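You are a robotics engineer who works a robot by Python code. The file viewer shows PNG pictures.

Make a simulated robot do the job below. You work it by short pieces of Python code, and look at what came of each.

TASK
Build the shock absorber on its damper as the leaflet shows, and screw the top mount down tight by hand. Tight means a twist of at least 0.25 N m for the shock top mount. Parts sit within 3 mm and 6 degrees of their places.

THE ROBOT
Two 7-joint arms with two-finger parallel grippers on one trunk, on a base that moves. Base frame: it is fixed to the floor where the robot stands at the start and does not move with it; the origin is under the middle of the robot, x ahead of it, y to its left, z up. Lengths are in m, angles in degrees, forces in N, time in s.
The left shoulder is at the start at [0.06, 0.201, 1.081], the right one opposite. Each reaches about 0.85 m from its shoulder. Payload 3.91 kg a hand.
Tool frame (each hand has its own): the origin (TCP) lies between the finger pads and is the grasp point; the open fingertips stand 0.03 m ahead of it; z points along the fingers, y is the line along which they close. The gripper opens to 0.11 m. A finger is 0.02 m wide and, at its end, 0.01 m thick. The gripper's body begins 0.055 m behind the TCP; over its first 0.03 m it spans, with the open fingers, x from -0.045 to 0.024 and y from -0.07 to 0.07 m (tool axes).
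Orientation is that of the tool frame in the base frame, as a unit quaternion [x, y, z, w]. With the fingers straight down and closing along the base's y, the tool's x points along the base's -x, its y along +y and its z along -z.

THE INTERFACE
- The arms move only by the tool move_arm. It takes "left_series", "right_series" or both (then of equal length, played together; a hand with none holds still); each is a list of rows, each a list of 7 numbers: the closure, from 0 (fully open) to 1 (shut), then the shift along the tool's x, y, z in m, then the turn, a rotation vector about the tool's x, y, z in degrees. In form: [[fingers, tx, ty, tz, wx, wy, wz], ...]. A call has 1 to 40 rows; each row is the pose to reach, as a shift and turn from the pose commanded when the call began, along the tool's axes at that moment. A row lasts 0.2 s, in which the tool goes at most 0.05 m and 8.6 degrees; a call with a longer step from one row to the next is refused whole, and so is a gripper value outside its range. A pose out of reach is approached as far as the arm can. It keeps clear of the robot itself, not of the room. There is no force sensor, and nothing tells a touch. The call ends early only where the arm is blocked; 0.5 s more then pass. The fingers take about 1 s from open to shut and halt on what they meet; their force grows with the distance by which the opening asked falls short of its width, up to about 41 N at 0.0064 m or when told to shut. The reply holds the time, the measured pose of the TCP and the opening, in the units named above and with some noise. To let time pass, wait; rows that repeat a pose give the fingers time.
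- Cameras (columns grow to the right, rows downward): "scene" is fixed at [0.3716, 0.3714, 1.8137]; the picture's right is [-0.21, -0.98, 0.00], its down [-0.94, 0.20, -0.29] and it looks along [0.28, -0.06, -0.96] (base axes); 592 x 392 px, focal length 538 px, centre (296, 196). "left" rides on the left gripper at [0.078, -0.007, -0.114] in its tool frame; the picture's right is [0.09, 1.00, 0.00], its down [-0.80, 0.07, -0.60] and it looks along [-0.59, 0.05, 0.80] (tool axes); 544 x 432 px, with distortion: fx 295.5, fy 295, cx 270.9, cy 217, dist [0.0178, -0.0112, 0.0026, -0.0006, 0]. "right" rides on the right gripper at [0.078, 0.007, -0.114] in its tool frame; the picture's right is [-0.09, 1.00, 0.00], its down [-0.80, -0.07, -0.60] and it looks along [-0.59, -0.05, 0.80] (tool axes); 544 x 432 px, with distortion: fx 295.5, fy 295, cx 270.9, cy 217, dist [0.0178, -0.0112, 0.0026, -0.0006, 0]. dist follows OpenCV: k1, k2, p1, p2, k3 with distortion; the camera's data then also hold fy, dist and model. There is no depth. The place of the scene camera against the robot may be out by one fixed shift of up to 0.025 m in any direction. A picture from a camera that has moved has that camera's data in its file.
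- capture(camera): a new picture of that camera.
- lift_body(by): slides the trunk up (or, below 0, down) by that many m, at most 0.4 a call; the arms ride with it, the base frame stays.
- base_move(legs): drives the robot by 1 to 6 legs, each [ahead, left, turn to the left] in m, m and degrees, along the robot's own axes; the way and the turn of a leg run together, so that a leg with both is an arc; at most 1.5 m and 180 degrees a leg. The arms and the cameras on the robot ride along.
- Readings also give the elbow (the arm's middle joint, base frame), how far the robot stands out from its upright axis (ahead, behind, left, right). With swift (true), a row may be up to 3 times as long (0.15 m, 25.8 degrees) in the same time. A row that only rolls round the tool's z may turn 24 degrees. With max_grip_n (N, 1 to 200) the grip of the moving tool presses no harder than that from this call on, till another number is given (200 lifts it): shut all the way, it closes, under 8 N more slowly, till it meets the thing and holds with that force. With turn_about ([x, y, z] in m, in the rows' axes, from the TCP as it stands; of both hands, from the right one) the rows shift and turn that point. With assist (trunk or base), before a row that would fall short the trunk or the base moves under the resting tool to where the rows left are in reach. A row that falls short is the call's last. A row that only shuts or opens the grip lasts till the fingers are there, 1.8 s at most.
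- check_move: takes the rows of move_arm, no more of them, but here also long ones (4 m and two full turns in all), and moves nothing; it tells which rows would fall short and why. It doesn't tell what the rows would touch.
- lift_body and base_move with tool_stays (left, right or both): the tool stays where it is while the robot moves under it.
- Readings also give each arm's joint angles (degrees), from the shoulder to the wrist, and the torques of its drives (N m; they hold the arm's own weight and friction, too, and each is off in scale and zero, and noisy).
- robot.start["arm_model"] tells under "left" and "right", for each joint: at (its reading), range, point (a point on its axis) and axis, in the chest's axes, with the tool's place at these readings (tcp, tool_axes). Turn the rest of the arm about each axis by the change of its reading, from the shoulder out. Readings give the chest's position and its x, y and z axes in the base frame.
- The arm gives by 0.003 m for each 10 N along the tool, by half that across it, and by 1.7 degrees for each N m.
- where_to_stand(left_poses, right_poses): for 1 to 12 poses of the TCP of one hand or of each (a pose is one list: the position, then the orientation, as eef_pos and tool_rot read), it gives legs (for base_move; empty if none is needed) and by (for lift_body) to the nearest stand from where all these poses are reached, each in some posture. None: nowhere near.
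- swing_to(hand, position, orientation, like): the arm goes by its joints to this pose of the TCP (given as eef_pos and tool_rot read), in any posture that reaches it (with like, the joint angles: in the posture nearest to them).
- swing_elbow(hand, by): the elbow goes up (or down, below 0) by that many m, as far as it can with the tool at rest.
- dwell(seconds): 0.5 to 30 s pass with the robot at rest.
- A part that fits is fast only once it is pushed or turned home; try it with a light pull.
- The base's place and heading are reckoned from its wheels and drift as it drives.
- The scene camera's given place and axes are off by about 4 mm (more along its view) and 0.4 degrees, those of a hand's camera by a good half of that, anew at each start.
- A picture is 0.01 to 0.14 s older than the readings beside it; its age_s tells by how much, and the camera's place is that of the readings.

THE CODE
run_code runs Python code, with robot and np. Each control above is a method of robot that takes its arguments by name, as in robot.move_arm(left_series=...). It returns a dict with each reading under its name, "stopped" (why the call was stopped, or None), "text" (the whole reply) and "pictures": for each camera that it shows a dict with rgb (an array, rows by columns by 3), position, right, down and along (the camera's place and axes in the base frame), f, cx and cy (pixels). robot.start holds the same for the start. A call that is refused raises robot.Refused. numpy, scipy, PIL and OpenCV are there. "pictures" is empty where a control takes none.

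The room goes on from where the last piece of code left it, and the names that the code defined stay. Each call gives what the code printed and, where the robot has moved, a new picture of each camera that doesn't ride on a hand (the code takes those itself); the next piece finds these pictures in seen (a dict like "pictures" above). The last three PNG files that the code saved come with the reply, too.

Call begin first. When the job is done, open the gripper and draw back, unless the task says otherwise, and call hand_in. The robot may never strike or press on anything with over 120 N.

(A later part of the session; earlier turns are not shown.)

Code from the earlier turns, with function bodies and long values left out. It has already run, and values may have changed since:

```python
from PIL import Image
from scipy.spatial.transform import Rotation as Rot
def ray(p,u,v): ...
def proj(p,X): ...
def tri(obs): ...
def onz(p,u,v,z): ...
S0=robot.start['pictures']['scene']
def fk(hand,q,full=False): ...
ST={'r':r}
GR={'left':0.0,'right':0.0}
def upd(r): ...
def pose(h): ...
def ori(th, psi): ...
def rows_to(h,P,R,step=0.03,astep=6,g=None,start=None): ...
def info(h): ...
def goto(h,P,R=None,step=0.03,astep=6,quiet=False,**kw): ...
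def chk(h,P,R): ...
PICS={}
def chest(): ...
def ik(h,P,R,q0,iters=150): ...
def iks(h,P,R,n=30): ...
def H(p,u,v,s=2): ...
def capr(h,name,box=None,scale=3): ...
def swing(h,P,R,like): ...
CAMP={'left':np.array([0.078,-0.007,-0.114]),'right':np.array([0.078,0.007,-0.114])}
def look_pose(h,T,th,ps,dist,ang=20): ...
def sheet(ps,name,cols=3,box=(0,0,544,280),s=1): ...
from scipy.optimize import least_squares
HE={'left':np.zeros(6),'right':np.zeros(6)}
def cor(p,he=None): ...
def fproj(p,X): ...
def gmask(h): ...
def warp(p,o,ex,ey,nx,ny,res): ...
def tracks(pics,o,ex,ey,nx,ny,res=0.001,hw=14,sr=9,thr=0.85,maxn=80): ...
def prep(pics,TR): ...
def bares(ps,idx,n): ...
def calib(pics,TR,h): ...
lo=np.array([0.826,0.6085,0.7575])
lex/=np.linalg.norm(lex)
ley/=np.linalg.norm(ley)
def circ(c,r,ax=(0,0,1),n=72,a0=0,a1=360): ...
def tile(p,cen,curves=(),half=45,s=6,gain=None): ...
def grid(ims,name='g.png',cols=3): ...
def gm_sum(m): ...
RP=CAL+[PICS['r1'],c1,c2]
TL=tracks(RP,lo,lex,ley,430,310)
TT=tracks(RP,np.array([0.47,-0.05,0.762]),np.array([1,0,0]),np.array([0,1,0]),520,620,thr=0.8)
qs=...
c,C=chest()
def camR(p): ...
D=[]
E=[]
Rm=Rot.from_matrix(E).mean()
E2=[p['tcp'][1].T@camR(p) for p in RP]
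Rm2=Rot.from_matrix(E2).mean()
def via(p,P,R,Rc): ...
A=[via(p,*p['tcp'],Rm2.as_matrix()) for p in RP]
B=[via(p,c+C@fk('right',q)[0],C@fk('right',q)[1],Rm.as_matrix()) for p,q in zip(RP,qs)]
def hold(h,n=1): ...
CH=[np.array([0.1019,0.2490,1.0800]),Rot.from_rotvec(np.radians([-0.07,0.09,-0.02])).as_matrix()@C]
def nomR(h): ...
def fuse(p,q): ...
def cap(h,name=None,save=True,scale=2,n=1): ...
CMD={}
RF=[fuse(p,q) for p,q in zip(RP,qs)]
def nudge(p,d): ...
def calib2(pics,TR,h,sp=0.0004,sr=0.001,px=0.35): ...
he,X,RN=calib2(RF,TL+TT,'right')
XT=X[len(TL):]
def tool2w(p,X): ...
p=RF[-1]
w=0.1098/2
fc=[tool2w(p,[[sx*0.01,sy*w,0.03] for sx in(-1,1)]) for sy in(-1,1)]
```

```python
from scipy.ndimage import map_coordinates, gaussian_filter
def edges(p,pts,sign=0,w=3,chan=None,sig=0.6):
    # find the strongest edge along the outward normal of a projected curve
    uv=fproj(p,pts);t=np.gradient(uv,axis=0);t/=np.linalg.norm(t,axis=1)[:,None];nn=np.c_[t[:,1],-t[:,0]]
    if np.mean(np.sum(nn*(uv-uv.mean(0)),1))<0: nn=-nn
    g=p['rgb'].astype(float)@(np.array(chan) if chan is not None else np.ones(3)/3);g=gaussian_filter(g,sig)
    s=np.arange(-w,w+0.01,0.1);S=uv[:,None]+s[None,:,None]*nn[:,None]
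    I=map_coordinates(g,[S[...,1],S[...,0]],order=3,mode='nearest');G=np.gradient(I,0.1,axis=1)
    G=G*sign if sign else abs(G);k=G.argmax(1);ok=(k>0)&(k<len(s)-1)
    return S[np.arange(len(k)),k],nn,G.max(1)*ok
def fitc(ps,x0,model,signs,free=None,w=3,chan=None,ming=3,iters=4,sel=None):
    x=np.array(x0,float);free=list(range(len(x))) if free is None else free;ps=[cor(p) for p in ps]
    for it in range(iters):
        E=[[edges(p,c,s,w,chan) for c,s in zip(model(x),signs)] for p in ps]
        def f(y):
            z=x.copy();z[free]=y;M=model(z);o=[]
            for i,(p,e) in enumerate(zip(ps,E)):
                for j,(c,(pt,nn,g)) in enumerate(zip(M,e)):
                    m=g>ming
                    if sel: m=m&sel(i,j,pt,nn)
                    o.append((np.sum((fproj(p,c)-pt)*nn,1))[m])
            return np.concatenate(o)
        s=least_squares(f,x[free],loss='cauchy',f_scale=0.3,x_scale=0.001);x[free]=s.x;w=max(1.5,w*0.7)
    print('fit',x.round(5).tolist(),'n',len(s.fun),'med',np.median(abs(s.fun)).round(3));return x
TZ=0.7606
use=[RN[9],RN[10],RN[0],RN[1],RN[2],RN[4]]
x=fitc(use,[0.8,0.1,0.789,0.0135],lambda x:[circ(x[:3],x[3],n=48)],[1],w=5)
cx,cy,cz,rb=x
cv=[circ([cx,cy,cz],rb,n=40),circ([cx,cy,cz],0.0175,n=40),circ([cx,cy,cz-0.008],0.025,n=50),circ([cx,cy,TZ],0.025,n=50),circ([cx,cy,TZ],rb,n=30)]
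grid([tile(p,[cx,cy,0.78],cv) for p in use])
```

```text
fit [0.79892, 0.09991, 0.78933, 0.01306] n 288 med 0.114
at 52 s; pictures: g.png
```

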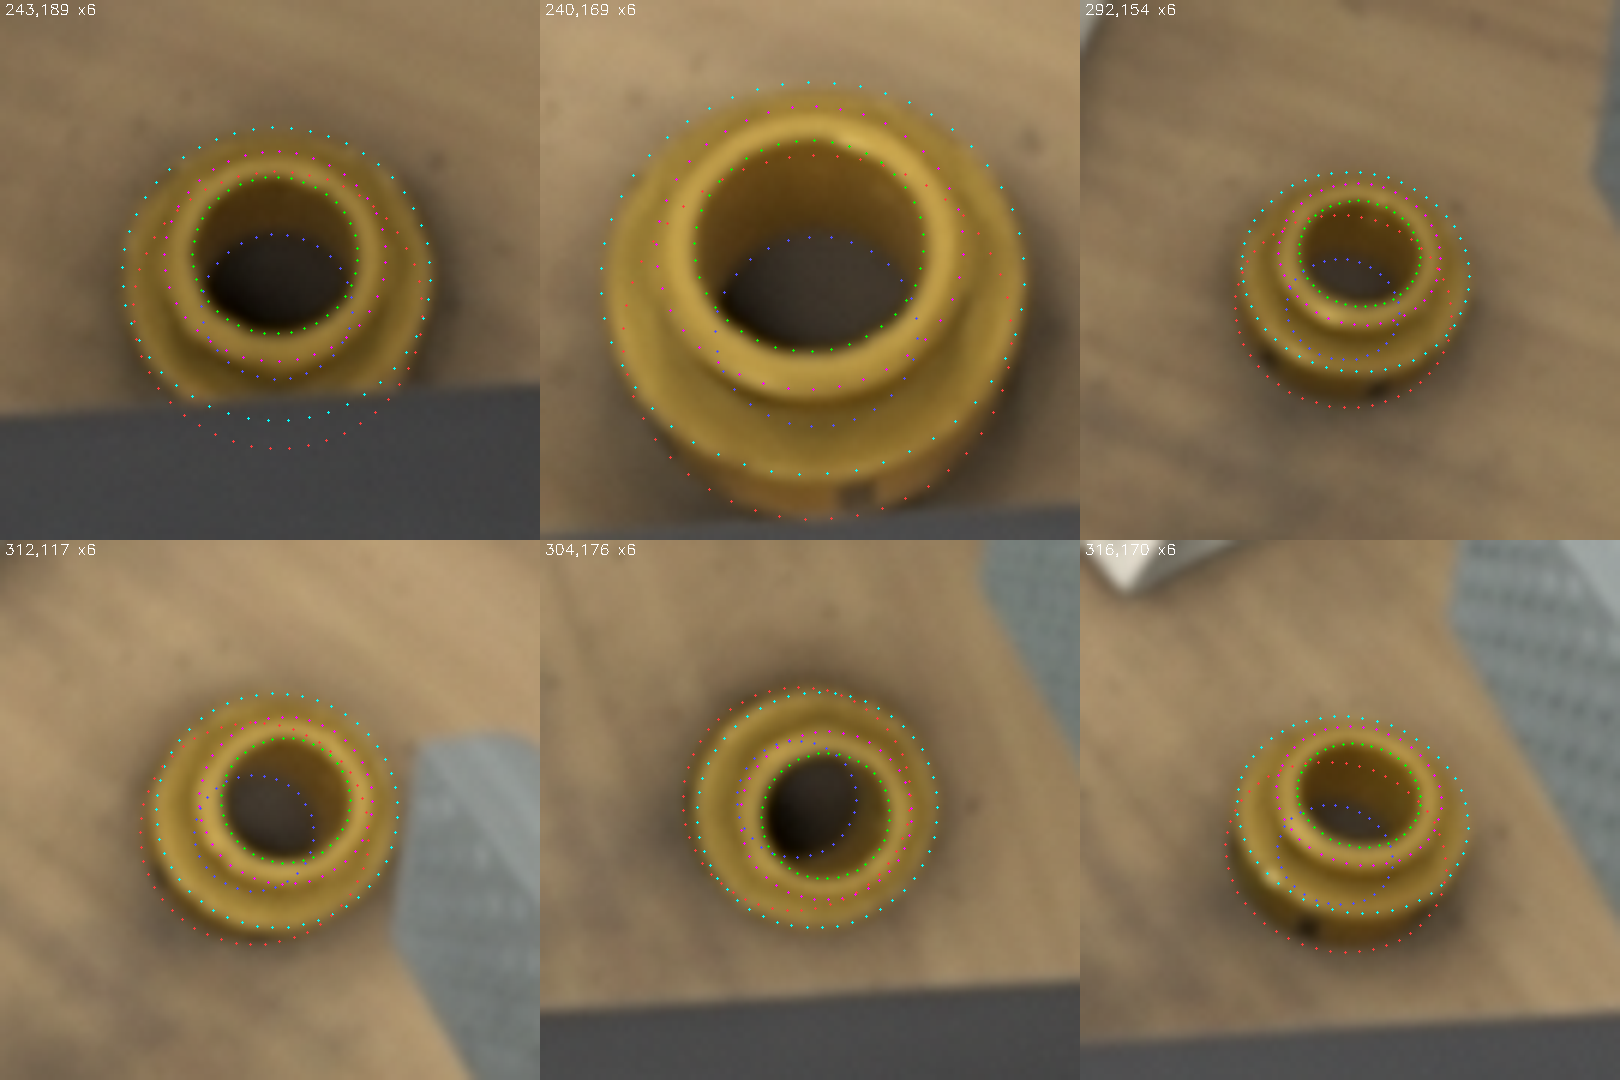

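```python
COL=np.array([0.7989,0.0999])
goto('right',[0.73,0.08,1.00],ori(58,25),quiet=True)
goto('left',[0.50,0.62,1.18],ori(0,180),quiet=True)
swing('left',[0.54,0.66,1.14],ori(60,-45),[35,30,7,105,75,50,29])
LC=[]
lp=[([0.54,0.66,1.10],60,-45),([0.56,0.60,1.06],65,-45),([0.62,0.62,1.06],55,-70),([0.70,0.62,1.08],45,-95),([0.66,0.66,1.03],70,-75),([0.55,0.56,1.02],70,-35),([0.57,0.52,1.08],45,-40),([0.60,0.56,0.98],65,-50)]
for i,(P,th,ps) in enumerate(lp):
    t=chk('left',P,ori(th,ps))
    if 'every row' not in t: print(i,t);continue
    r=goto('left',P,ori(th,ps))
    if r['stopped']:break
    upd(robot.dwell(seconds=0.5))
    LC.append(cap('left','lc%d'%i,save=False))
sheet(LC,'sheet.png')
```

```text
like [41. 10. -5. 92. 49. 74. 69.] True
left t 56.7 pos [0.5404 0.6605 1.1393] z [ 0.6135 -0.6094 -0.5022] x [ 0.3588 -0.3515  0.8647] w 0.1097 
   q [38.3, 10.2, -7.6, 92.1, 49.8, 74.3, 68.7] tau [-3.24, -12.8, 2.52, -4.2, 0.84, 0.35, 0.05] elbow [0.2021, 0.599, 1.3823] stopped None
left t 57.6 pos [0.5403 0.6608 1.0997] z [ 0.61   -0.6173 -0.4968] x [ 0.3481 -0.3544  0.8679] w 0.1097 
   q [39.8, 13.8, -8.0, 95.0, 51.9, 72.0, 61.5] tau [-2.71, -12.45, 2.17, -4.16, 0.79, 0.54, 0.04] elbow [0.2164, 0.6105, 1.37] stopped None
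left t 59.2 pos [0.5593 0.5998 1.0599] z [ 0.639  -0.641  -0.4252] x [ 0.3014 -0.2999  0.9051] w 0.1097 
   q [37.5, 16.7, -4.5, 105.6, 61.8, 62.5, 51.3] tau [-3.49, -12.79, 2.6, -3.53, 0.66, 0.67, 0.12] elbow [0.2332, 0.6164, 1.3641] stopped None
left t 61.1 pos [0.6198 0.6198 1.062 ] z [ 0.2754 -0.7671 -0.5793] x [ 0.1965 -0.545   0.8151] w 0.1097 
   q [31.9, 33.3, -2.6, 71.1, 37.6, 82.7, 64.6] tau [-4.41, -17.39, 2.61, -4.0, 0.95, 0.36, 0.06] elbow [0.314, 0.6405, 1.3133] stopped None
3 left hand would fall short: row 4 (row 4: joint 6 at its end (1 is at the shoulder); short by 0.005 m and 2.0 degrees; the last pose is in reach with the trunk moved by 0.05 m; with assist the robot looks for a place from which the rows are in reach)
left t 62.7 pos [0.6593 0.6606 1.0305] z [ 0.2472 -0.9091 -0.3353] x [ 0.083  -0.3249  0.9421] w 0.1097 
   q [39.7, 53.3, 2.6, 45.8, 45.9, 99.2, 63.4] tau [-5.76, -20.64, 2.87, -3.83, 1.03, 0.43, 0.09] elbow [0.3633, 0.6846, 1.213] stopped None
left t 65.1 pos [0.5478 0.5588 1.0198] z [ 0.7724 -0.5346 -0.3428] x [ 0.2822 -0.1946  0.9394] w 0.1097 
   q [45.5, 18.2, 5.8, 121.5, 83.5, 51.4, 29.7] tau [-2.81, -12.27, 3.07, -1.81, 0.47, 0.93, 0.05] elbow [0.2305, 0.637, 1.3581] stopped None
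left t 67.1 pos [0.5702 0.5195 1.0798] z [ 0.545  -0.452  -0.7061] x [ 0.5398 -0.4553  0.7081] w 0.1097 
   q [23.3, 7.0, 5.5, 110.9, 33.2, 37.9, 93.1] tau [-2.59, -10.05, 3.09, -3.9, 0.6, -0.07, 0.07] elbow [0.1939, 0.5798, 1.3913] stopped None
left t 69.0 pos [0.6011 0.56   0.9818] z [ 0.5821 -0.6936 -0.4244] x [ 0.2739 -0.3241  0.9055] w 0.1097 
   q [43.3, 31.6, 9.4, 102.0, 60.8, 52.6, 44.5] tau [-4.5, -14.63, 3.41, -2.45, 0.58, 0.71, 0.15] elbow [0.2841, 0.6637, 1.3093] stopped None
at 70 s; pictures: scene, sheet.png
```

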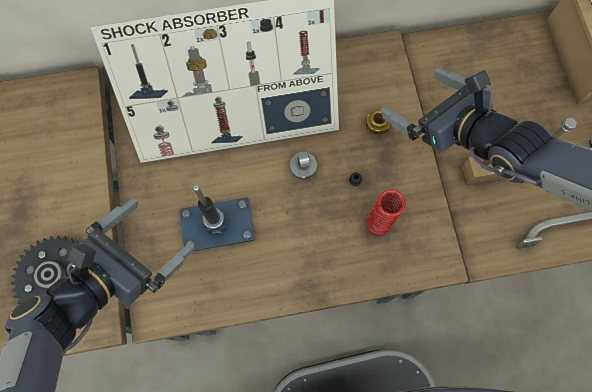

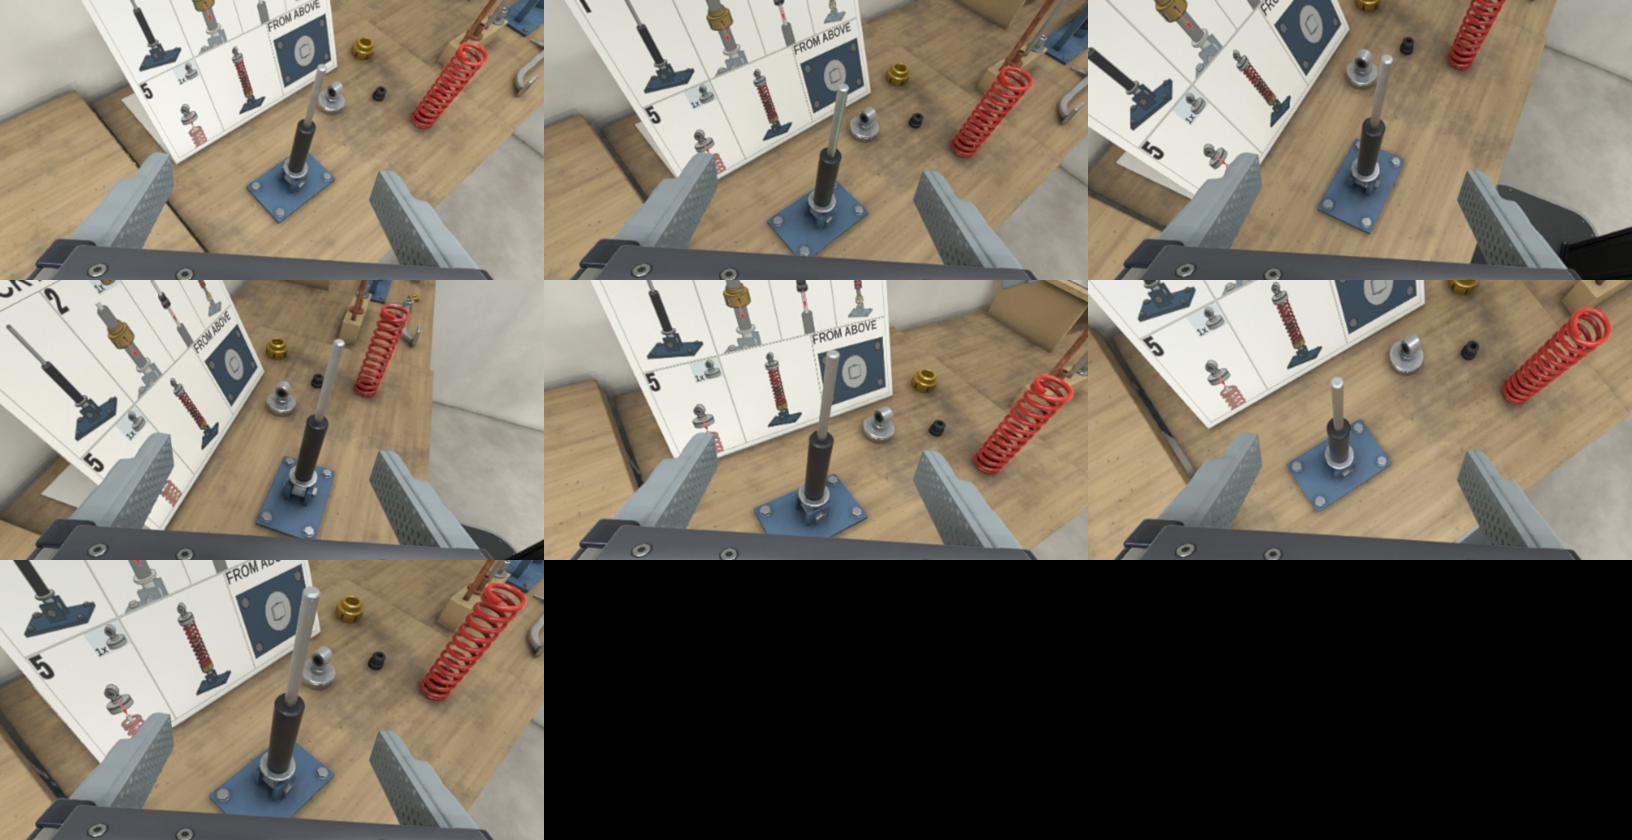

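```python
XL=X[:len(TL)];m=np.median(XL,0)
def planefit(P):
    k=np.ones(len(P),bool)
    for i in range(5):
        m=P[k].mean(0);n=np.linalg.svd(P[k]-m)[2][2];d=(P-m)@n;k=abs(d)<max(0.0008,np.percentile(abs(d),75))
    return m,n
m,n=planefit(XL);print(m,n,(lo-m)@n)
lo=lo-n*((lo-m)@n);lex=lex-n*(lex@n);lex/=np.linalg.norm(lex);ley=ley-n*(ley@n);ley-=lex*(ley@lex);ley/=np.linalg.norm(ley)
ql=[[-6.5, 14.0, 6.4, 102.0, -34.6, 47.2, 27.5],[-19.8, 18.6, 6.2, 101.4, -48.8, 43.9, 50.1],[-0.7, 18.5, 5.6, 89.2, -23.5, 70.5, 11.9],[-7.3, 56.8, 5.9, 55.7, -42.3, 40.6, 28.2],[-9.9, 58.7, 1.6, 64.8, -43.5, 36.0, 35.9]]
LP=LC+[fuse(PICS['l%d'%(i+1)],ql[i]) for i in range(5)]
print(np.array([np.r_[p['raw'][1]-p['raw'][0],p['raw'][2]-p['raw'][0]] for p in LP])*1000)
TL2=tracks(LP,lo,lex,ley,430,310);TT2=tracks(LP,np.array([0.47,0.0,TZ]),np.array([1,0,0]),np.array([0,1,0]),400,620,thr=0.8)
he,X2,LN=calib2(LP,TL2+TT2,'left');HE['left']=he
print(np.sort(X2[len(TL2):,2])[:30]);print(np.median((X2[:len(TL2)]-m)@n))
```

```text
[0.8591 0.3442 0.8549] [ 0.8648 -0.0342 -0.5009] 0.011096960743854167
[[-1.1041 -0.3978 -1.6966  0.3029 -1.5782 -1.1605]
 [-0.4548 -0.575  -2.0223  0.0835 -1.3404 -1.8899]
 [-0.1251  0.7373 -1.6846  0.0578 -0.4032 -0.9736]
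 [-1.184   0.008  -1.6398 -1.2914 -1.2248 -0.435 ]
 [-0.091  -0.5214 -2.2088  1.049  -1.183  -0.8689]
 [-0.1905 -0.1804 -0.8984  0.0215 -0.9165 -1.1485]
 [-0.4356  1.8    -1.0136 -0.0646  0.1404 -0.956 ]
 [-0.8654 -0.3852  0.055   0.2367 -1.01   -1.395 ]
 [ 0.2684 -0.0623 -0.267   1.5045 -0.7949 -1.3279]
 [ 0.3719  0.0203 -1.1477  1.4994 -0.4244 -0.3558]
 [-0.3985  0.8114 -0.3244 -0.0495 -0.2391 -1.249 ]
 [-0.9878  1.3751 -0.9008 -0.4494 -0.0338 -0.4868]]
med 0.043048849022686714 he [-0.7325 -1.1019 -1.417 ] [-0.192  -0.1387  0.1087] sd [0.4033 0.4486 0.6794] [0.0533 0.044  0.09  ]
view rms 0.20314631996275376 0.031879407128846286
[0.7595 0.7596 0.7596 0.7597 0.7598 0.7598 0.76   0.76   0.76   0.7601
 0.7601 0.7601 0.7602 0.7605 0.7605 0.7608 0.761  0.7627 0.7629 0.7629
 0.7635 0.7647 0.7667 0.7673 0.7683 0.7685 0.7688 0.7689 0.7693 0.77  ]
-0.00032903059327318255
at 70 s; pictures: none, as the robot has not moved
```

```python
def sil(p,c0,c1,r,n=20):
    c0,c1=np.array(c0,float),np.array(c1,float);a=(c1-c0)/np.linalg.norm(c1-c0);v=p['position']-c0;v=v-a*(v@a);D=np.linalg.norm(v);v/=D;u=np.cross(a,v)
    t=np.linspace(0,1,n)[:,None];L=c0+(c1-c0)*t
    return [L+r*(v*r/D+s*u*np.sqrt(1-(r/D)**2)) for s in(1,-1)]
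def fitcyl(ps,x0,z0,z1,sign=0,w=3,chan=None,ming=3,free=(0,1,2),verbose=True):
    # x: cx,cy,r,slope x,slope y
    ps=[cor(p) for p in ps];x=np.array(list(x0)+[0,0])[:5].astype(float);free=list(free);zm=(z0+z1)/2
    def mod(p,x): return sil(p,[x[0]+x[3]*(z0-zm),x[1]+x[4]*(z0-zm),z0],[x[0]+x[3]*(z1-zm),x[1]+x[4]*(z1-zm),z1],x[2],30)
    for it in range(4):
        E=[]
        for p in ps:
            a,b=[fproj(p,l) for l in mod(p,x)];g=gaussian_filter(p['rgb'].astype(float)@(np.ones(3)/3 if chan is None else np.array(chan)),0.6);e=[]
            for uv,o in((a,b),(b,a)):
                t=np.gradient(uv,axis=0);t/=np.linalg.norm(t,axis=1)[:,None];nn=np.c_[t[:,1],-t[:,0]];nn*=np.sign(np.sum(nn*(uv-o),1))[:,None]
                s=np.arange(-w,w+.01,.1);S=uv[:,None]+s[None,:,None]*nn[:,None];G=np.gradient(map_coordinates(g,[S[...,1],S[...,0]],order=3,mode='nearest'),.1,axis=1)
                G=G*sign if sign else abs(G);k=G.argmax(1);e.append((S[np.arange(len(k)),k],nn,(G.max(1)>ming)&(k>0)&(k<len(s)-1)))
            E.append(e)
        def f(y):
            z=x.copy();z[free]=y
            return np.concatenate([np.sum((fproj(p,l)-pt)*nn,1)[ok] for p,e in zip(ps,E) for l,(pt,nn,ok) in zip(mod(p,z),e)])
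        s=least_squares(f,x[free],loss='cauchy',f_scale=0.3,x_scale=0.001);x[free]=s.x;w=max(1.5,w*.7)
    if verbose:print('cyl',x.round(5).tolist(),len(s.fun),np.median(abs(s.fun)).round(3))
    return x
ln=[cor(p) for p in LN]
Xr,e=tri([(ln[0],322,67),(ln[1],299,88),(ln[2],299,59),(ln[3],340,62),(ln[4],289,74),(ln[5],250,101),(ln[6],312,32)]);print(Xr,e)
xb=fitcyl(LN[:7],[Xr[0],Xr[1],0.012],0.85,0.91,sign=1,free=range(5))
xr=fitcyl(LN[:7],[Xr[0],Xr[1],0.005],0.94,1.0,free=range(3))
xt=fitc(LN[:7],[*Xr,0.0045],lambda x:[circ(x[:3],x[3],n=30)],[-1],w=2)
d=xb[:2]
cv=[circ([*d,xt[2]],0.005,n=20),circ([*d,0.925],xb[2],n=30),circ([*d,0.82],0.02,n=40),circ([*d,0.82],xb[2],n=30)]
grid([tile(LN[i],[*d,z],cv,half=40,s=5) for i in(3,4,6) for z in(1.0,0.925,0.82)])
```

```text
[0.6536 0.4734 1.0067] [0.00023390054949213047, 0.0008374436555287686, 0.0002033581628427015, 0.0007656792354913619, 9.786281430904692e-05, 0.001030822568207047, 0.00010037816863167154]
cyl [0.654, 0.47397, 0.0124, -0.00427, -0.00127] 417 0.101
cyl [0.65417, 0.4736, 0.00487, 0.0, 0.0] 367 0.205
fit [0.65392, 0.47366, 1.00674, 0.00481] n 191 med 0.208
at 70 s; pictures: g.png
```

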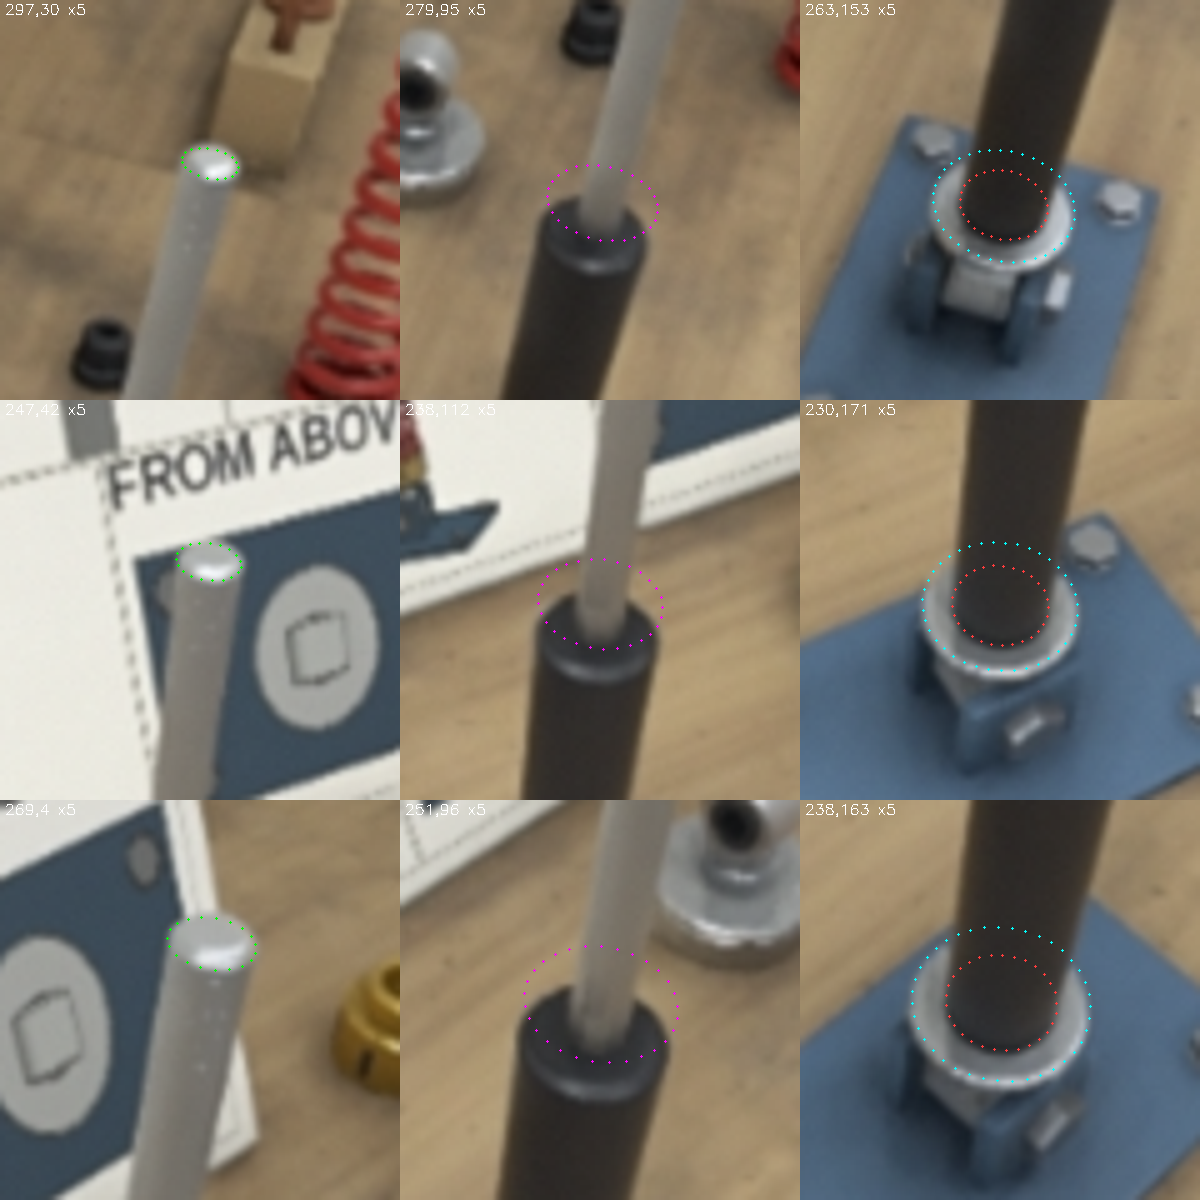

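```python
D=np.array([0.6540,0.4738])
print('bump',tri([(ln[0],380,91),(ln[1],372,117),(ln[2],320,42),(ln[3],319,98),(ln[4],394,144),(ln[5],383,67),(ln[6],378,96)]))
print('spr',tri([(ln[0],472,54),(ln[1],472,79),(ln[4],509,108),(ln[5],501,46),(ln[6],506,39)]))
print('sprb',tri([(ln[0],424,119),(ln[1],421,146),(ln[4],447,181),(ln[5],429,112),(ln[6],435,127)]))
print('mount',tri([(ln[0],335,89),(ln[1],324,115),(ln[4],338,135),(ln[5],322,64),(ln[6],320,97)]))
cv=[circ([*D,0.914],0.0125,n=30),circ([*D,0.818],0.02,n=40),circ([*D,0.818],0.0125,n=30)]
grid([tile(LN[i],[*D,z],cv,half=35,s=6) for z in(0.915,0.82) for i in(3,4,6)])
```

```text
bump (array([0.6841, 0.1862, 0.7829]), [0.0008569674471715379, 0.0011776721219983824, 0.0005188883038381747, 0.002166365282510321, 0.0003851771298246278, 0.001208184805269194, 0.0006939172193559621])
spr (array([0.5841, 0.1545, 0.9132]), [0.0006503602508402792, 0.0006550036251177892, 0.0008875856130747635, 0.0020973355418356598, 0.002604835953995118])
sprb (array([0.5815, 0.162 , 0.7724]), [0.0016282147442586454, 0.001087846023583538, 0.0028607358082076784, 0.0015673688909094343, 0.003118161752500966])
mount (array([0.7391, 0.2752, 0.7984]), [0.0011887834561911377, 0.0016348177359543669, 0.0010918854423787832, 8.147544300843926e-05, 0.0017642532000520486])
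at 70 s; pictures: g.png
```

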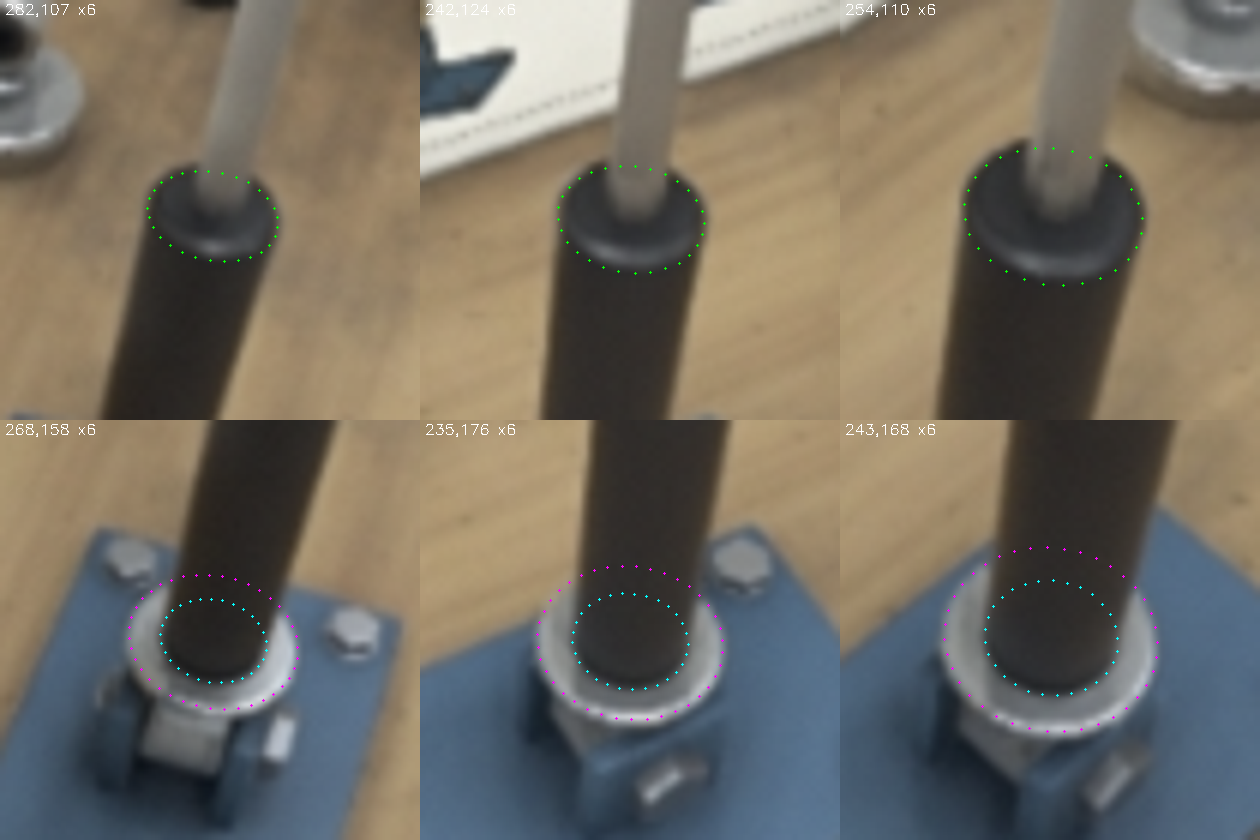

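```python
LOG=[]
def meas(h):
    return cap(h,save=False)['tcp']
def resync(h): CMD[h]=meas(h)
def mv(h,P=None,R=None,step=0.025,astep=5,gain=0.2,g=None,quiet=False,extra=0,**kw):
    if h not in CMD: resync(h)
    if g is not None: GR[h]=g
    P=CMD[h][0] if P is None else np.array(P,float);R=CMD[h][1] if R is None else R
    while True:
        rows=rows_to(h,P,R,step,astep,start=CMD[h]);rows+= [rows[-1]]*extra;part=rows[:40]
        r=upd(robot.move_arm(**{h+'_series':[[float(x) for x in w] for w in part]},**kw))
        p0,R0=CMD[h];w=np.array(part[-1]);CMD[h]=(p0+R0@w[1:4],R0@Rot.from_rotvec(np.radians(w[4:])).as_matrix())
        if r['stopped'] or len(rows)<=40:break
    m=meas(h);e=m[0]-CMD[h][0];er=Rot.from_matrix(m[1]@CMD[h][1].T).as_rotvec()
    LOG.append((h,CMD[h],m,r))
    if not quiet or r['stopped']: print(h[0],'t',r['time_s'],'at',m[0],'err mm',(e*1000).round(1),'deg',np.degrees(er).round(2),'w',r[h+'_gripper_width'],'q',np.round(r[h+'_joint angles']).astype(int).tolist(),'tau',r[h+'_joint torques'],r['stopped'] or '')
    if r['stopped']: print(r['text'][:300]);resync(h)
    elif gain: CMD[h]=(CMD[h][0]+gain*e,Rot.from_rotvec(gain*er).as_matrix()@CMD[h][1])
    return r
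def rel(h,d,**kw): return mv(h,CMD[h][0]+np.array(d),**kw)
def hd(ps): return np.array([np.cos(np.radians(ps)),np.sin(np.radians(ps)),0])
def gfor(w): return float(np.clip(1-w/0.11,0,1))
mv('left',[0.57,0.62,1.03],ori(70,-50))
Rg=ori(60,25);Pg=np.r_[COL,TZ+0.0265]-0.017*hd(25)
mv('right',Pg+[-0.02,-0.01,0.13],Rg,g=gfor(0.08))
mv('right',Pg+[0,0,0.07],Rg)
mv('right',Pg+[0,0,0.03],Rg,extra=2)
p=cap('right','c3',save=False)
cv=[circ([*COL,cz],rb,n=40),circ([*COL,cz-0.008],0.025,n=50)]
grid([tile(p,[*COL,0.78],cv,half=(130,80),s=5)],cols=1)
```

```text
l t 70.9 at [0.5693 0.6196 1.0284] err mm [-0.7 -0.4 -1.6] deg [ 0.11  0.22 -0.21] w 0.1097 q [50, 27, 7, 98, 58, 68, 48] tau [-3.78, -14.64, 3.35, -2.77, 0.85, 0.71, 0.04] 
r t 72.3 at [0.7631 0.0842 0.916 ] err mm [-0.4  1.5 -1.1] deg [ 0.16 -0.23  0.33] w 0.0802 q [15, 52, 10, 93, 141, 19, -4] tau [-2.35, -14.92, 4.78, -3.66, -0.16, 0.62, 0.06] 
r t 73.3 at [0.7844 0.0929 0.8581] err mm [0.9 0.2 1. ] deg [ 0.18 -0.24  0.26] w 0.0802 q [14, 62, 8, 86, 140, 22, -4] tau [-3.02, -16.01, 4.32, -2.88, 0.05, 0.73, -0.03] 
r t 74.1 at [0.7827 0.095  0.8174] err mm [-0.8  2.2  0.3] deg [ 0.19 -0.19  0.29] w 0.0802 q [15, 67, 7, 83, 140, 25, -6] tau [-3.11, -15.66, 4.16, -2.7, 0.04, 0.72, 0.01]
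at 74 s; pictures: scene, g.png
```

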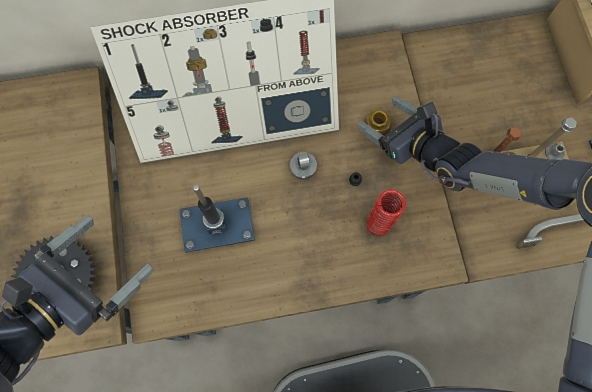

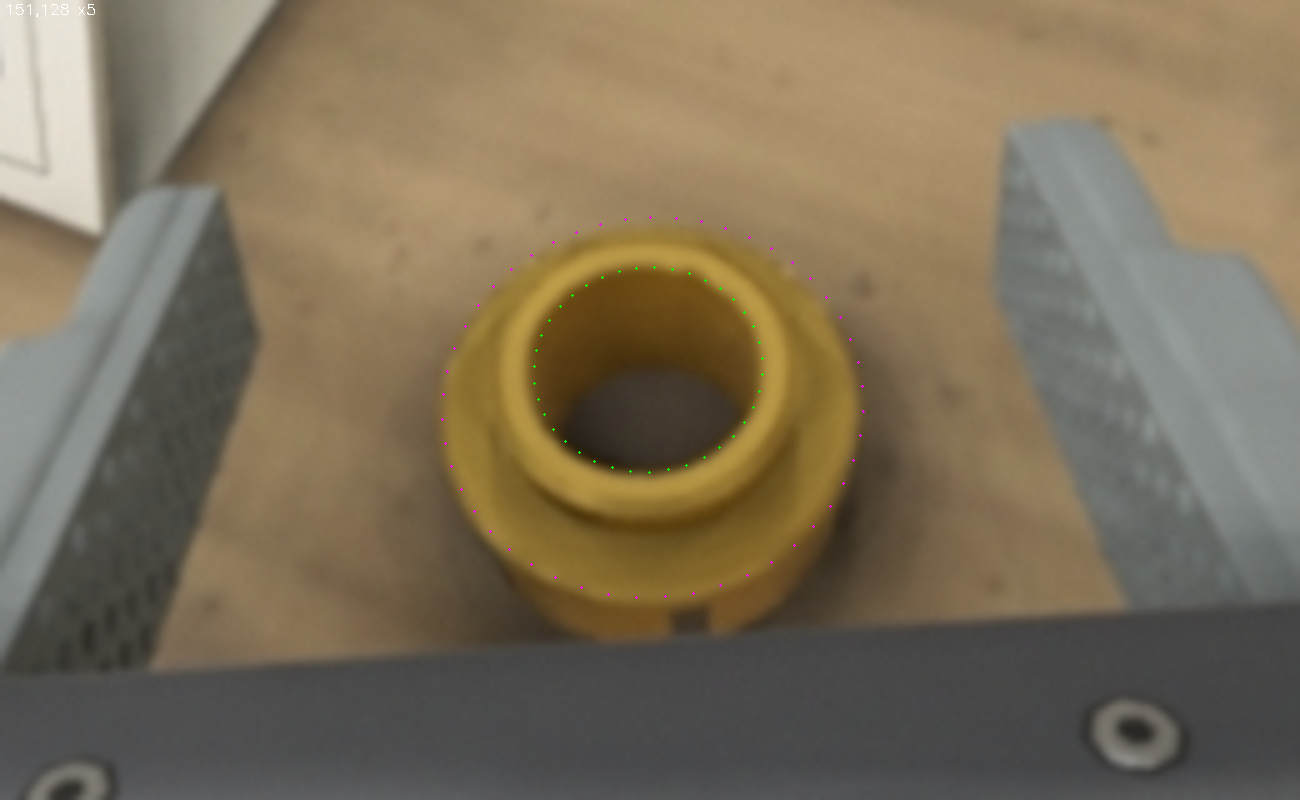

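```python
mv('right',Pg+[0,0,0.008],Rg,extra=1,gain=0.4,step=0.012)
mv('right',Pg,Rg,extra=2,gain=0.0,step=0.005)
p0=cap('right','c4',save=False)
mv('right',g=gfor(0.056),extra=2,gain=0)
r=mv('right',g=1.0,extra=6,gain=0,max_grip_n=35)
p1=cap('right','c5',save=False)
x=fitc([p0],[*COL,cz,rb],lambda x:[circ(x[:3],x[3],n=48)],[1],free=[0,1,3])
x=fitc([p1],[*COL,cz,rb],lambda x:[circ(x[:3],x[3],n=48)],[1],free=[0,1,3])
grid([tile(p,[*COL,0.78],cv,half=(110,70),s=4) for p in(p0,p1)],cols=1)
```

```text
r t 74.9 at [0.7826 0.094  0.7942] err mm [-0.9  1.2 -0.9] deg [ 0.17 -0.19  0.3 ] w 0.0802 q [16, 71, 6, 81, 139, 26, -6] tau [-3.04, -16.05, 4.19, -2.26, 0.05, 0.73, 0.0] 
r t 75.7 at [0.7826 0.0934 0.7883] err mm [-0.9  0.7  1.2] deg [ 0.12 -0.15 -0.2 ] w 0.0802 q [16, 72, 6, 80, 140, 27, -6] tau [-2.96, -16.49, 4.29, -2.55, -0.01, 0.63, 0.02] 
r t 76.9 at [0.7823 0.0929 0.7884] err mm [-1.2  0.2  1.3] deg [ 0.05 -0.06 -0.26] w 0.056 q [16, 71, 6, 80, 140, 27, -6] tau [-2.98, -15.78, 4.35, -2.49, -0.09, 0.68, 0.02] 
r t 79.1 at [0.7834 0.093  0.7882] err mm [-0.1  0.3  1.1] deg [ 0.01 -0.01 -0.29] w 0.0486 q [16, 72, 6, 80, 140, 27, -6] tau [-2.36, -15.03, 3.27, -2.0, -0.04, 0.29, 0.05] 
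fit [0.79825, 0.10019, 0.78933, 0.01335] n 48 med 0.151
fit [0.798, 0.09963, 0.78933, 0.01328] n 48 med 0.11
at 79 s; pictures: scene, g.png
```

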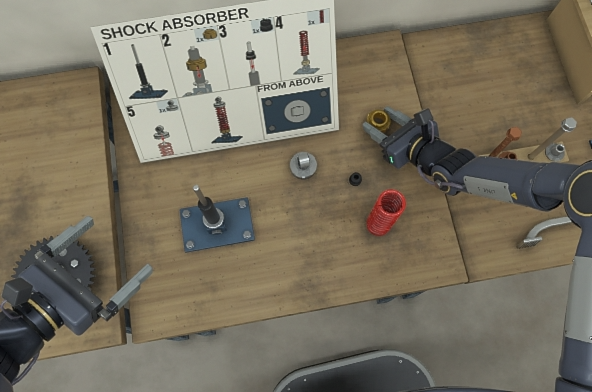

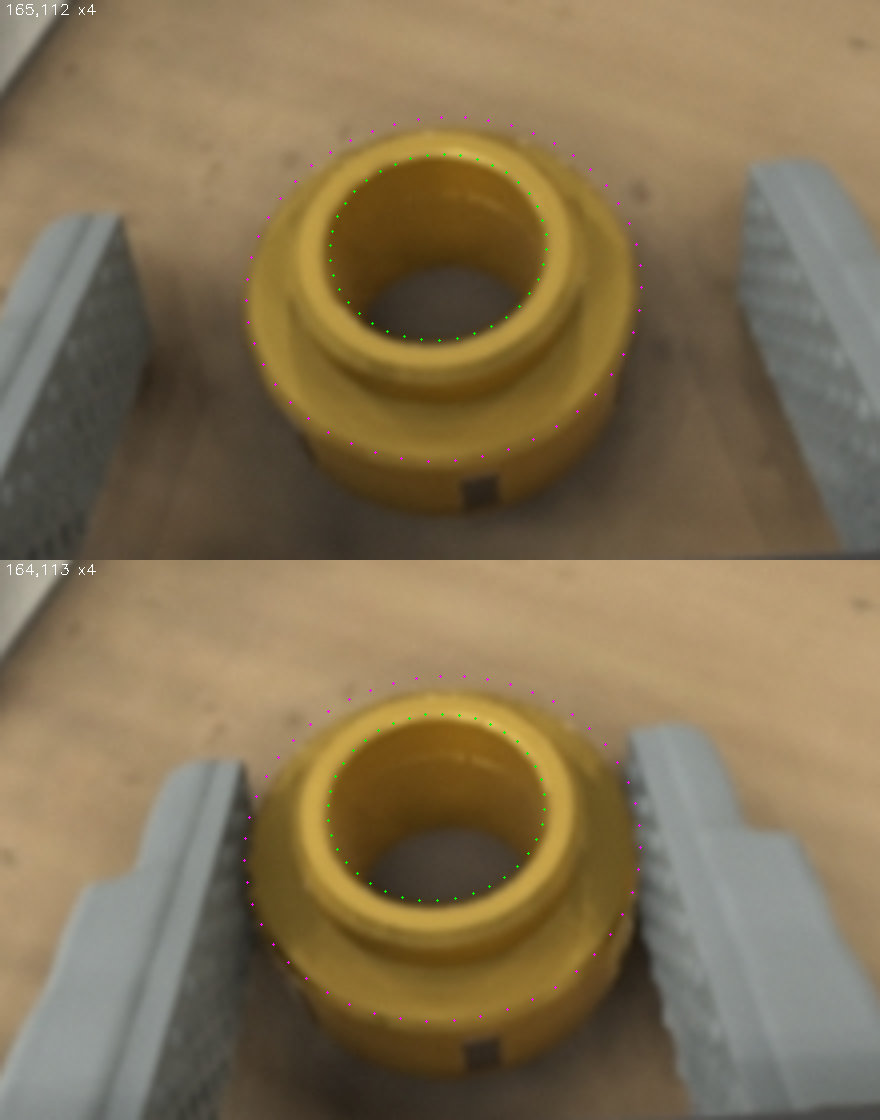

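```python
def intool(p):
    # picture with the camera pose expressed in the tool frame
    return via(p,np.zeros(3),np.eye(3),nomR(p['hand']))
up0=p1['tcp'][1].T@[0,0,1];top0=p1['tcp'][1].T@(x[:3]-p1['tcp'][0]);print(up0,top0)
rel('right',[0,0,0.02],step=0.007,gain=0)
rel('right',[-0.02,0,0.12],gain=0.2,extra=1)
p2=cap('right','c6',save=False,n=3)
def ax2(u,a,b):
    e1=np.cross([0,1,0],u);e1/=np.linalg.norm(e1);e2=np.cross(u,e1);v=u+a*e1+b*e2;return v/np.linalg.norm(v)
t2=intool(p2)
xx=fitc([t2],[*top0,0.0133],lambda x:[circ(x[:3],x[3],up0,n=48)],[1],free=[0,1,2])
xx1=fitc([intool(p1)],[*top0,0.0133],lambda x:[circ(x[:3],x[3],up0,n=48)],[1],free=[0,1,2])
def colcv(top,u): return [circ(top,0.0133,u,n=40),circ(top-0.009*u,0.025,u,n=60),circ(top-0.0287*u,0.025,u,n=60),circ(top-0.0287*u,0.0133,u,n=40)]
grid([tile(t,top0-0.01*up0,colcv(top0,up0),half=(80,65),s=5) for t in(intool(p1),t2)],cols=2)
```

```text
[ 0.8661 -0.0001 -0.4999] [0.009  0.0001 0.0133]
r t 80.0 at [0.784  0.0936 0.8085] err mm [0.5 0.9 1.4] deg [-0.01  0.12 -0.2 ] w 0.0486 q [15, 68, 6, 82, 141, 26, -6] tau [-2.86, -16.4, 4.83, -3.22, -0.23, 0.76, 0.07] 
r t 81.7 at [0.7644 0.0928 0.9287] err mm [0.9 0.1 1.6] deg [-0.3   0.24 -0.27] w 0.0184 q [12, 50, 8, 94, 143, 18, -4] tau [-2.04, -14.13, 4.67, -4.06, -0.18, 0.59, 0.07] 
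fit [0.009, -0.00139, 0.01614, 0.0133] n 7 med 0.232
fit [0.0089, 9e-05, 0.01349, 0.0133] n 48 med 0.195
at 82 s; pictures: scene, g.png
```

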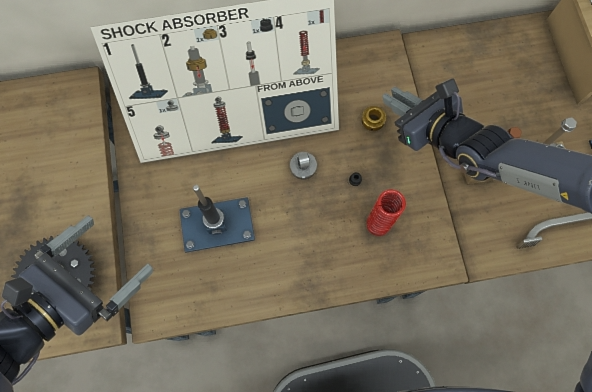

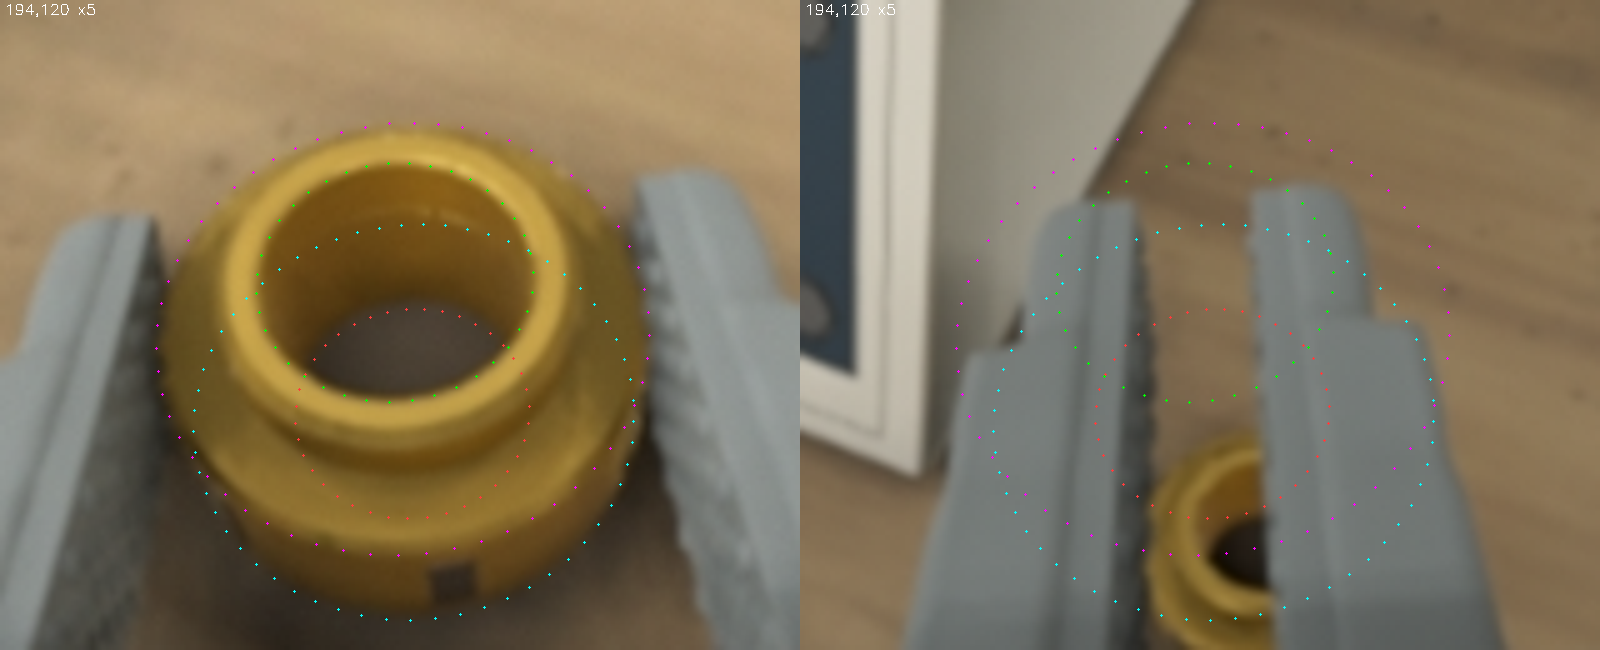

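```python
print(LOG[-1][3]['text'])
mv('right',g=0.0,extra=4,gain=0)
p3=cap('right','c7',n=2)
ps=cap('scene','s1',save=False)
a=Image.fromarray(S0['rgb']).crop((330,80,430,160)).resize((700,560),Image.BICUBIC);b=Image.fromarray(ps['rgb']).crop((330,80,430,160)).resize((700,560),Image.BICUBIC)
grid([np.array(a),np.array(b)],cols=2)
```

```text
time_s: 81.7
left_eef_pos: [0.5695, 0.6189, 1.0294]
left_tool_rot: [0.743, -0.348, 0.518, 0.243]
left_gripper_width: 0.1097
left_joint angles: [50.2, 26.6, 7.4, 97.7, 58.1, 67.6, 47.8]
left_joint torques: [-3.29, -15.41, 3.19, -2.65, 0.75, 0.78, 0.06]
left_elbow: [0.2524, 0.6632, 1.3227]
right_eef_pos: [0.7645, 0.0927, 0.929]
right_tool_rot: [0.847, 0.186, 0.486, -0.105]
right_gripper_width: 0.0184
right_joint angles: [11.6, 50.1, 7.9, 93.7, 143.4, 18.1, -3.6]
right_joint torques: [-2.04, -14.13, 4.67, -4.06, -0.18, 0.59, 0.07]
right_elbow: [0.4136, -0.0741, 1.2651]
right joints allow a turn about the tool's z of: [200.0, -270.0]
trunk travel left (down, up): [-0.525, 0.065]
robot x, y, heading: [0.0977, 0.2503, 0.6]
stands out: [0.701, 0.287, 0.576, 0.395]
chest position: [0.1006, 0.25, 1.0786]
chest axes: [[1.0, 0.0087, -0.0021], [-0.0087, 1.0, -0.0006], [0.0021, 0.0006, 1.0]]
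r t 84.1 at [0.7649 0.0924 0.9287] err mm [ 1.2 -0.3  1.3] deg [-0.08  0.07 -0.26] w 0.11 q [12, 50, 8, 94, 143, 18, -4] tau [-2.36, -14.45, 4.31, -3.9, -0.09, 0.64, 0.04]
at 84 s; pictures: scene, c7.png, g.png
```

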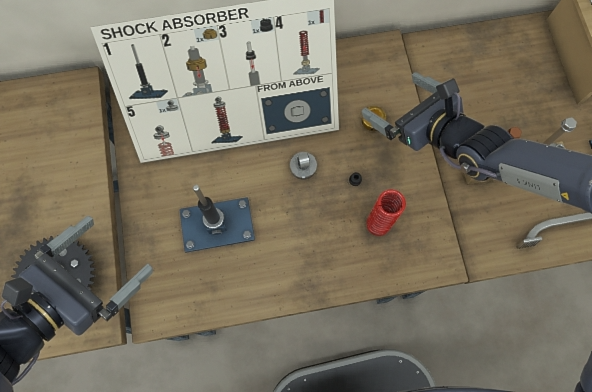

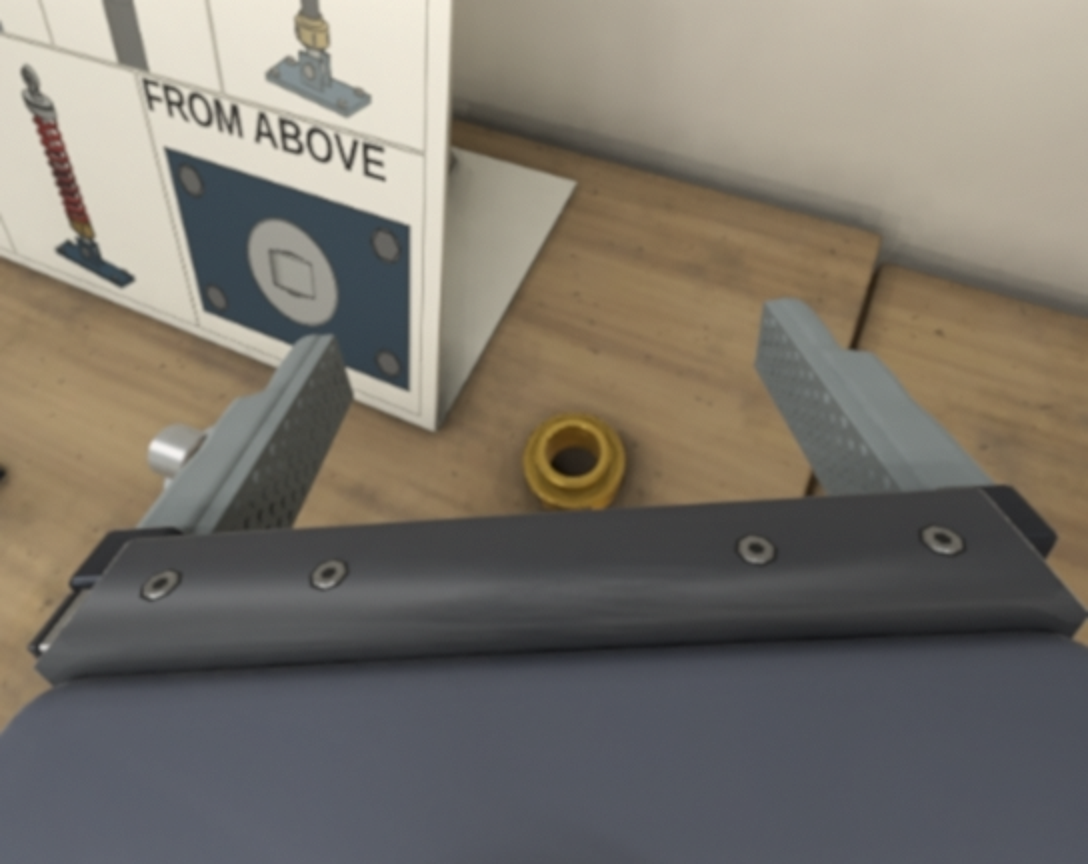

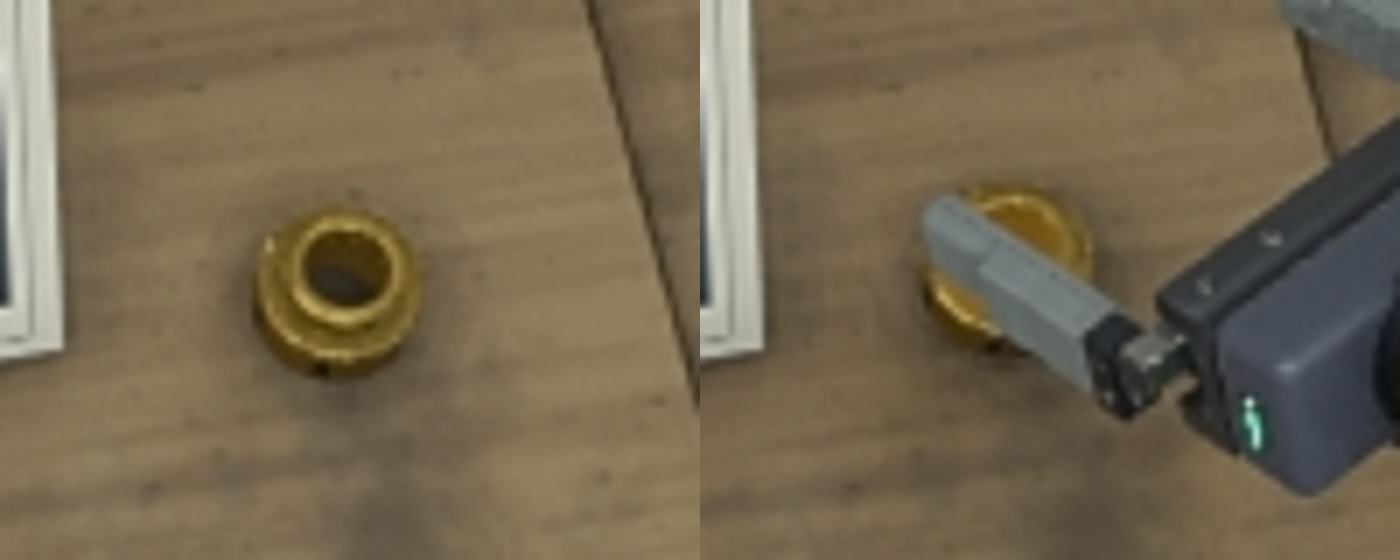

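```python
X0=onz(cor(p3),286,224,cz);print(X0)
x=fitc([p3],[*X0[:2],cz,0.0132],lambda x:[circ(x[:3],x[3],n=48)],[1],free=[0,1,3],w=4)
COL=x[:2].copy()
Rg=ori(65,25);Pg=np.r_[COL,TZ+0.0235]-0.006*hd(25)
mv('right',Pg+[-0.01,-0.005,0.09],Rg,g=gfor(0.08))
mv('right',Pg+[0,0,0.04],Rg,extra=2)
p=cap('right','c8')
x=fitc([p],[*COL,cz,0.0132],lambda x:[circ(x[:3],x[3],n=48)],[1],free=[0,1,3],w=4)
```

```text
[0.8093 0.1073 0.7893]
fit [0.80828, 0.10685, 0.78933, 0.01311] n 48 med 0.099
r t 85.3 at [0.7932 0.0994 0.8752] err mm [0.4 0.  1.1] deg [-0.23  0.32 -0.16] w 0.0802 q [15, 62, 10, 86, 142, 25, -7] tau [-2.56, -15.98, 5.11, -3.7, -0.17, 0.66, 0.06] 
r t 86.3 at [0.8034 0.1042 0.8257] err mm [ 0.6 -0.1  1.6] deg [-0.03  0.03  0.02] w 0.0802 q [16, 70, 9, 79, 140, 28, -6] tau [-3.31, -16.43, 4.4, -2.86, 0.0, 0.62, 0.04] 
fit [0.80806, 0.10731, 0.78933, 0.01351] n 48 med 0.23
at 86 s; pictures: scene, c8.png
```

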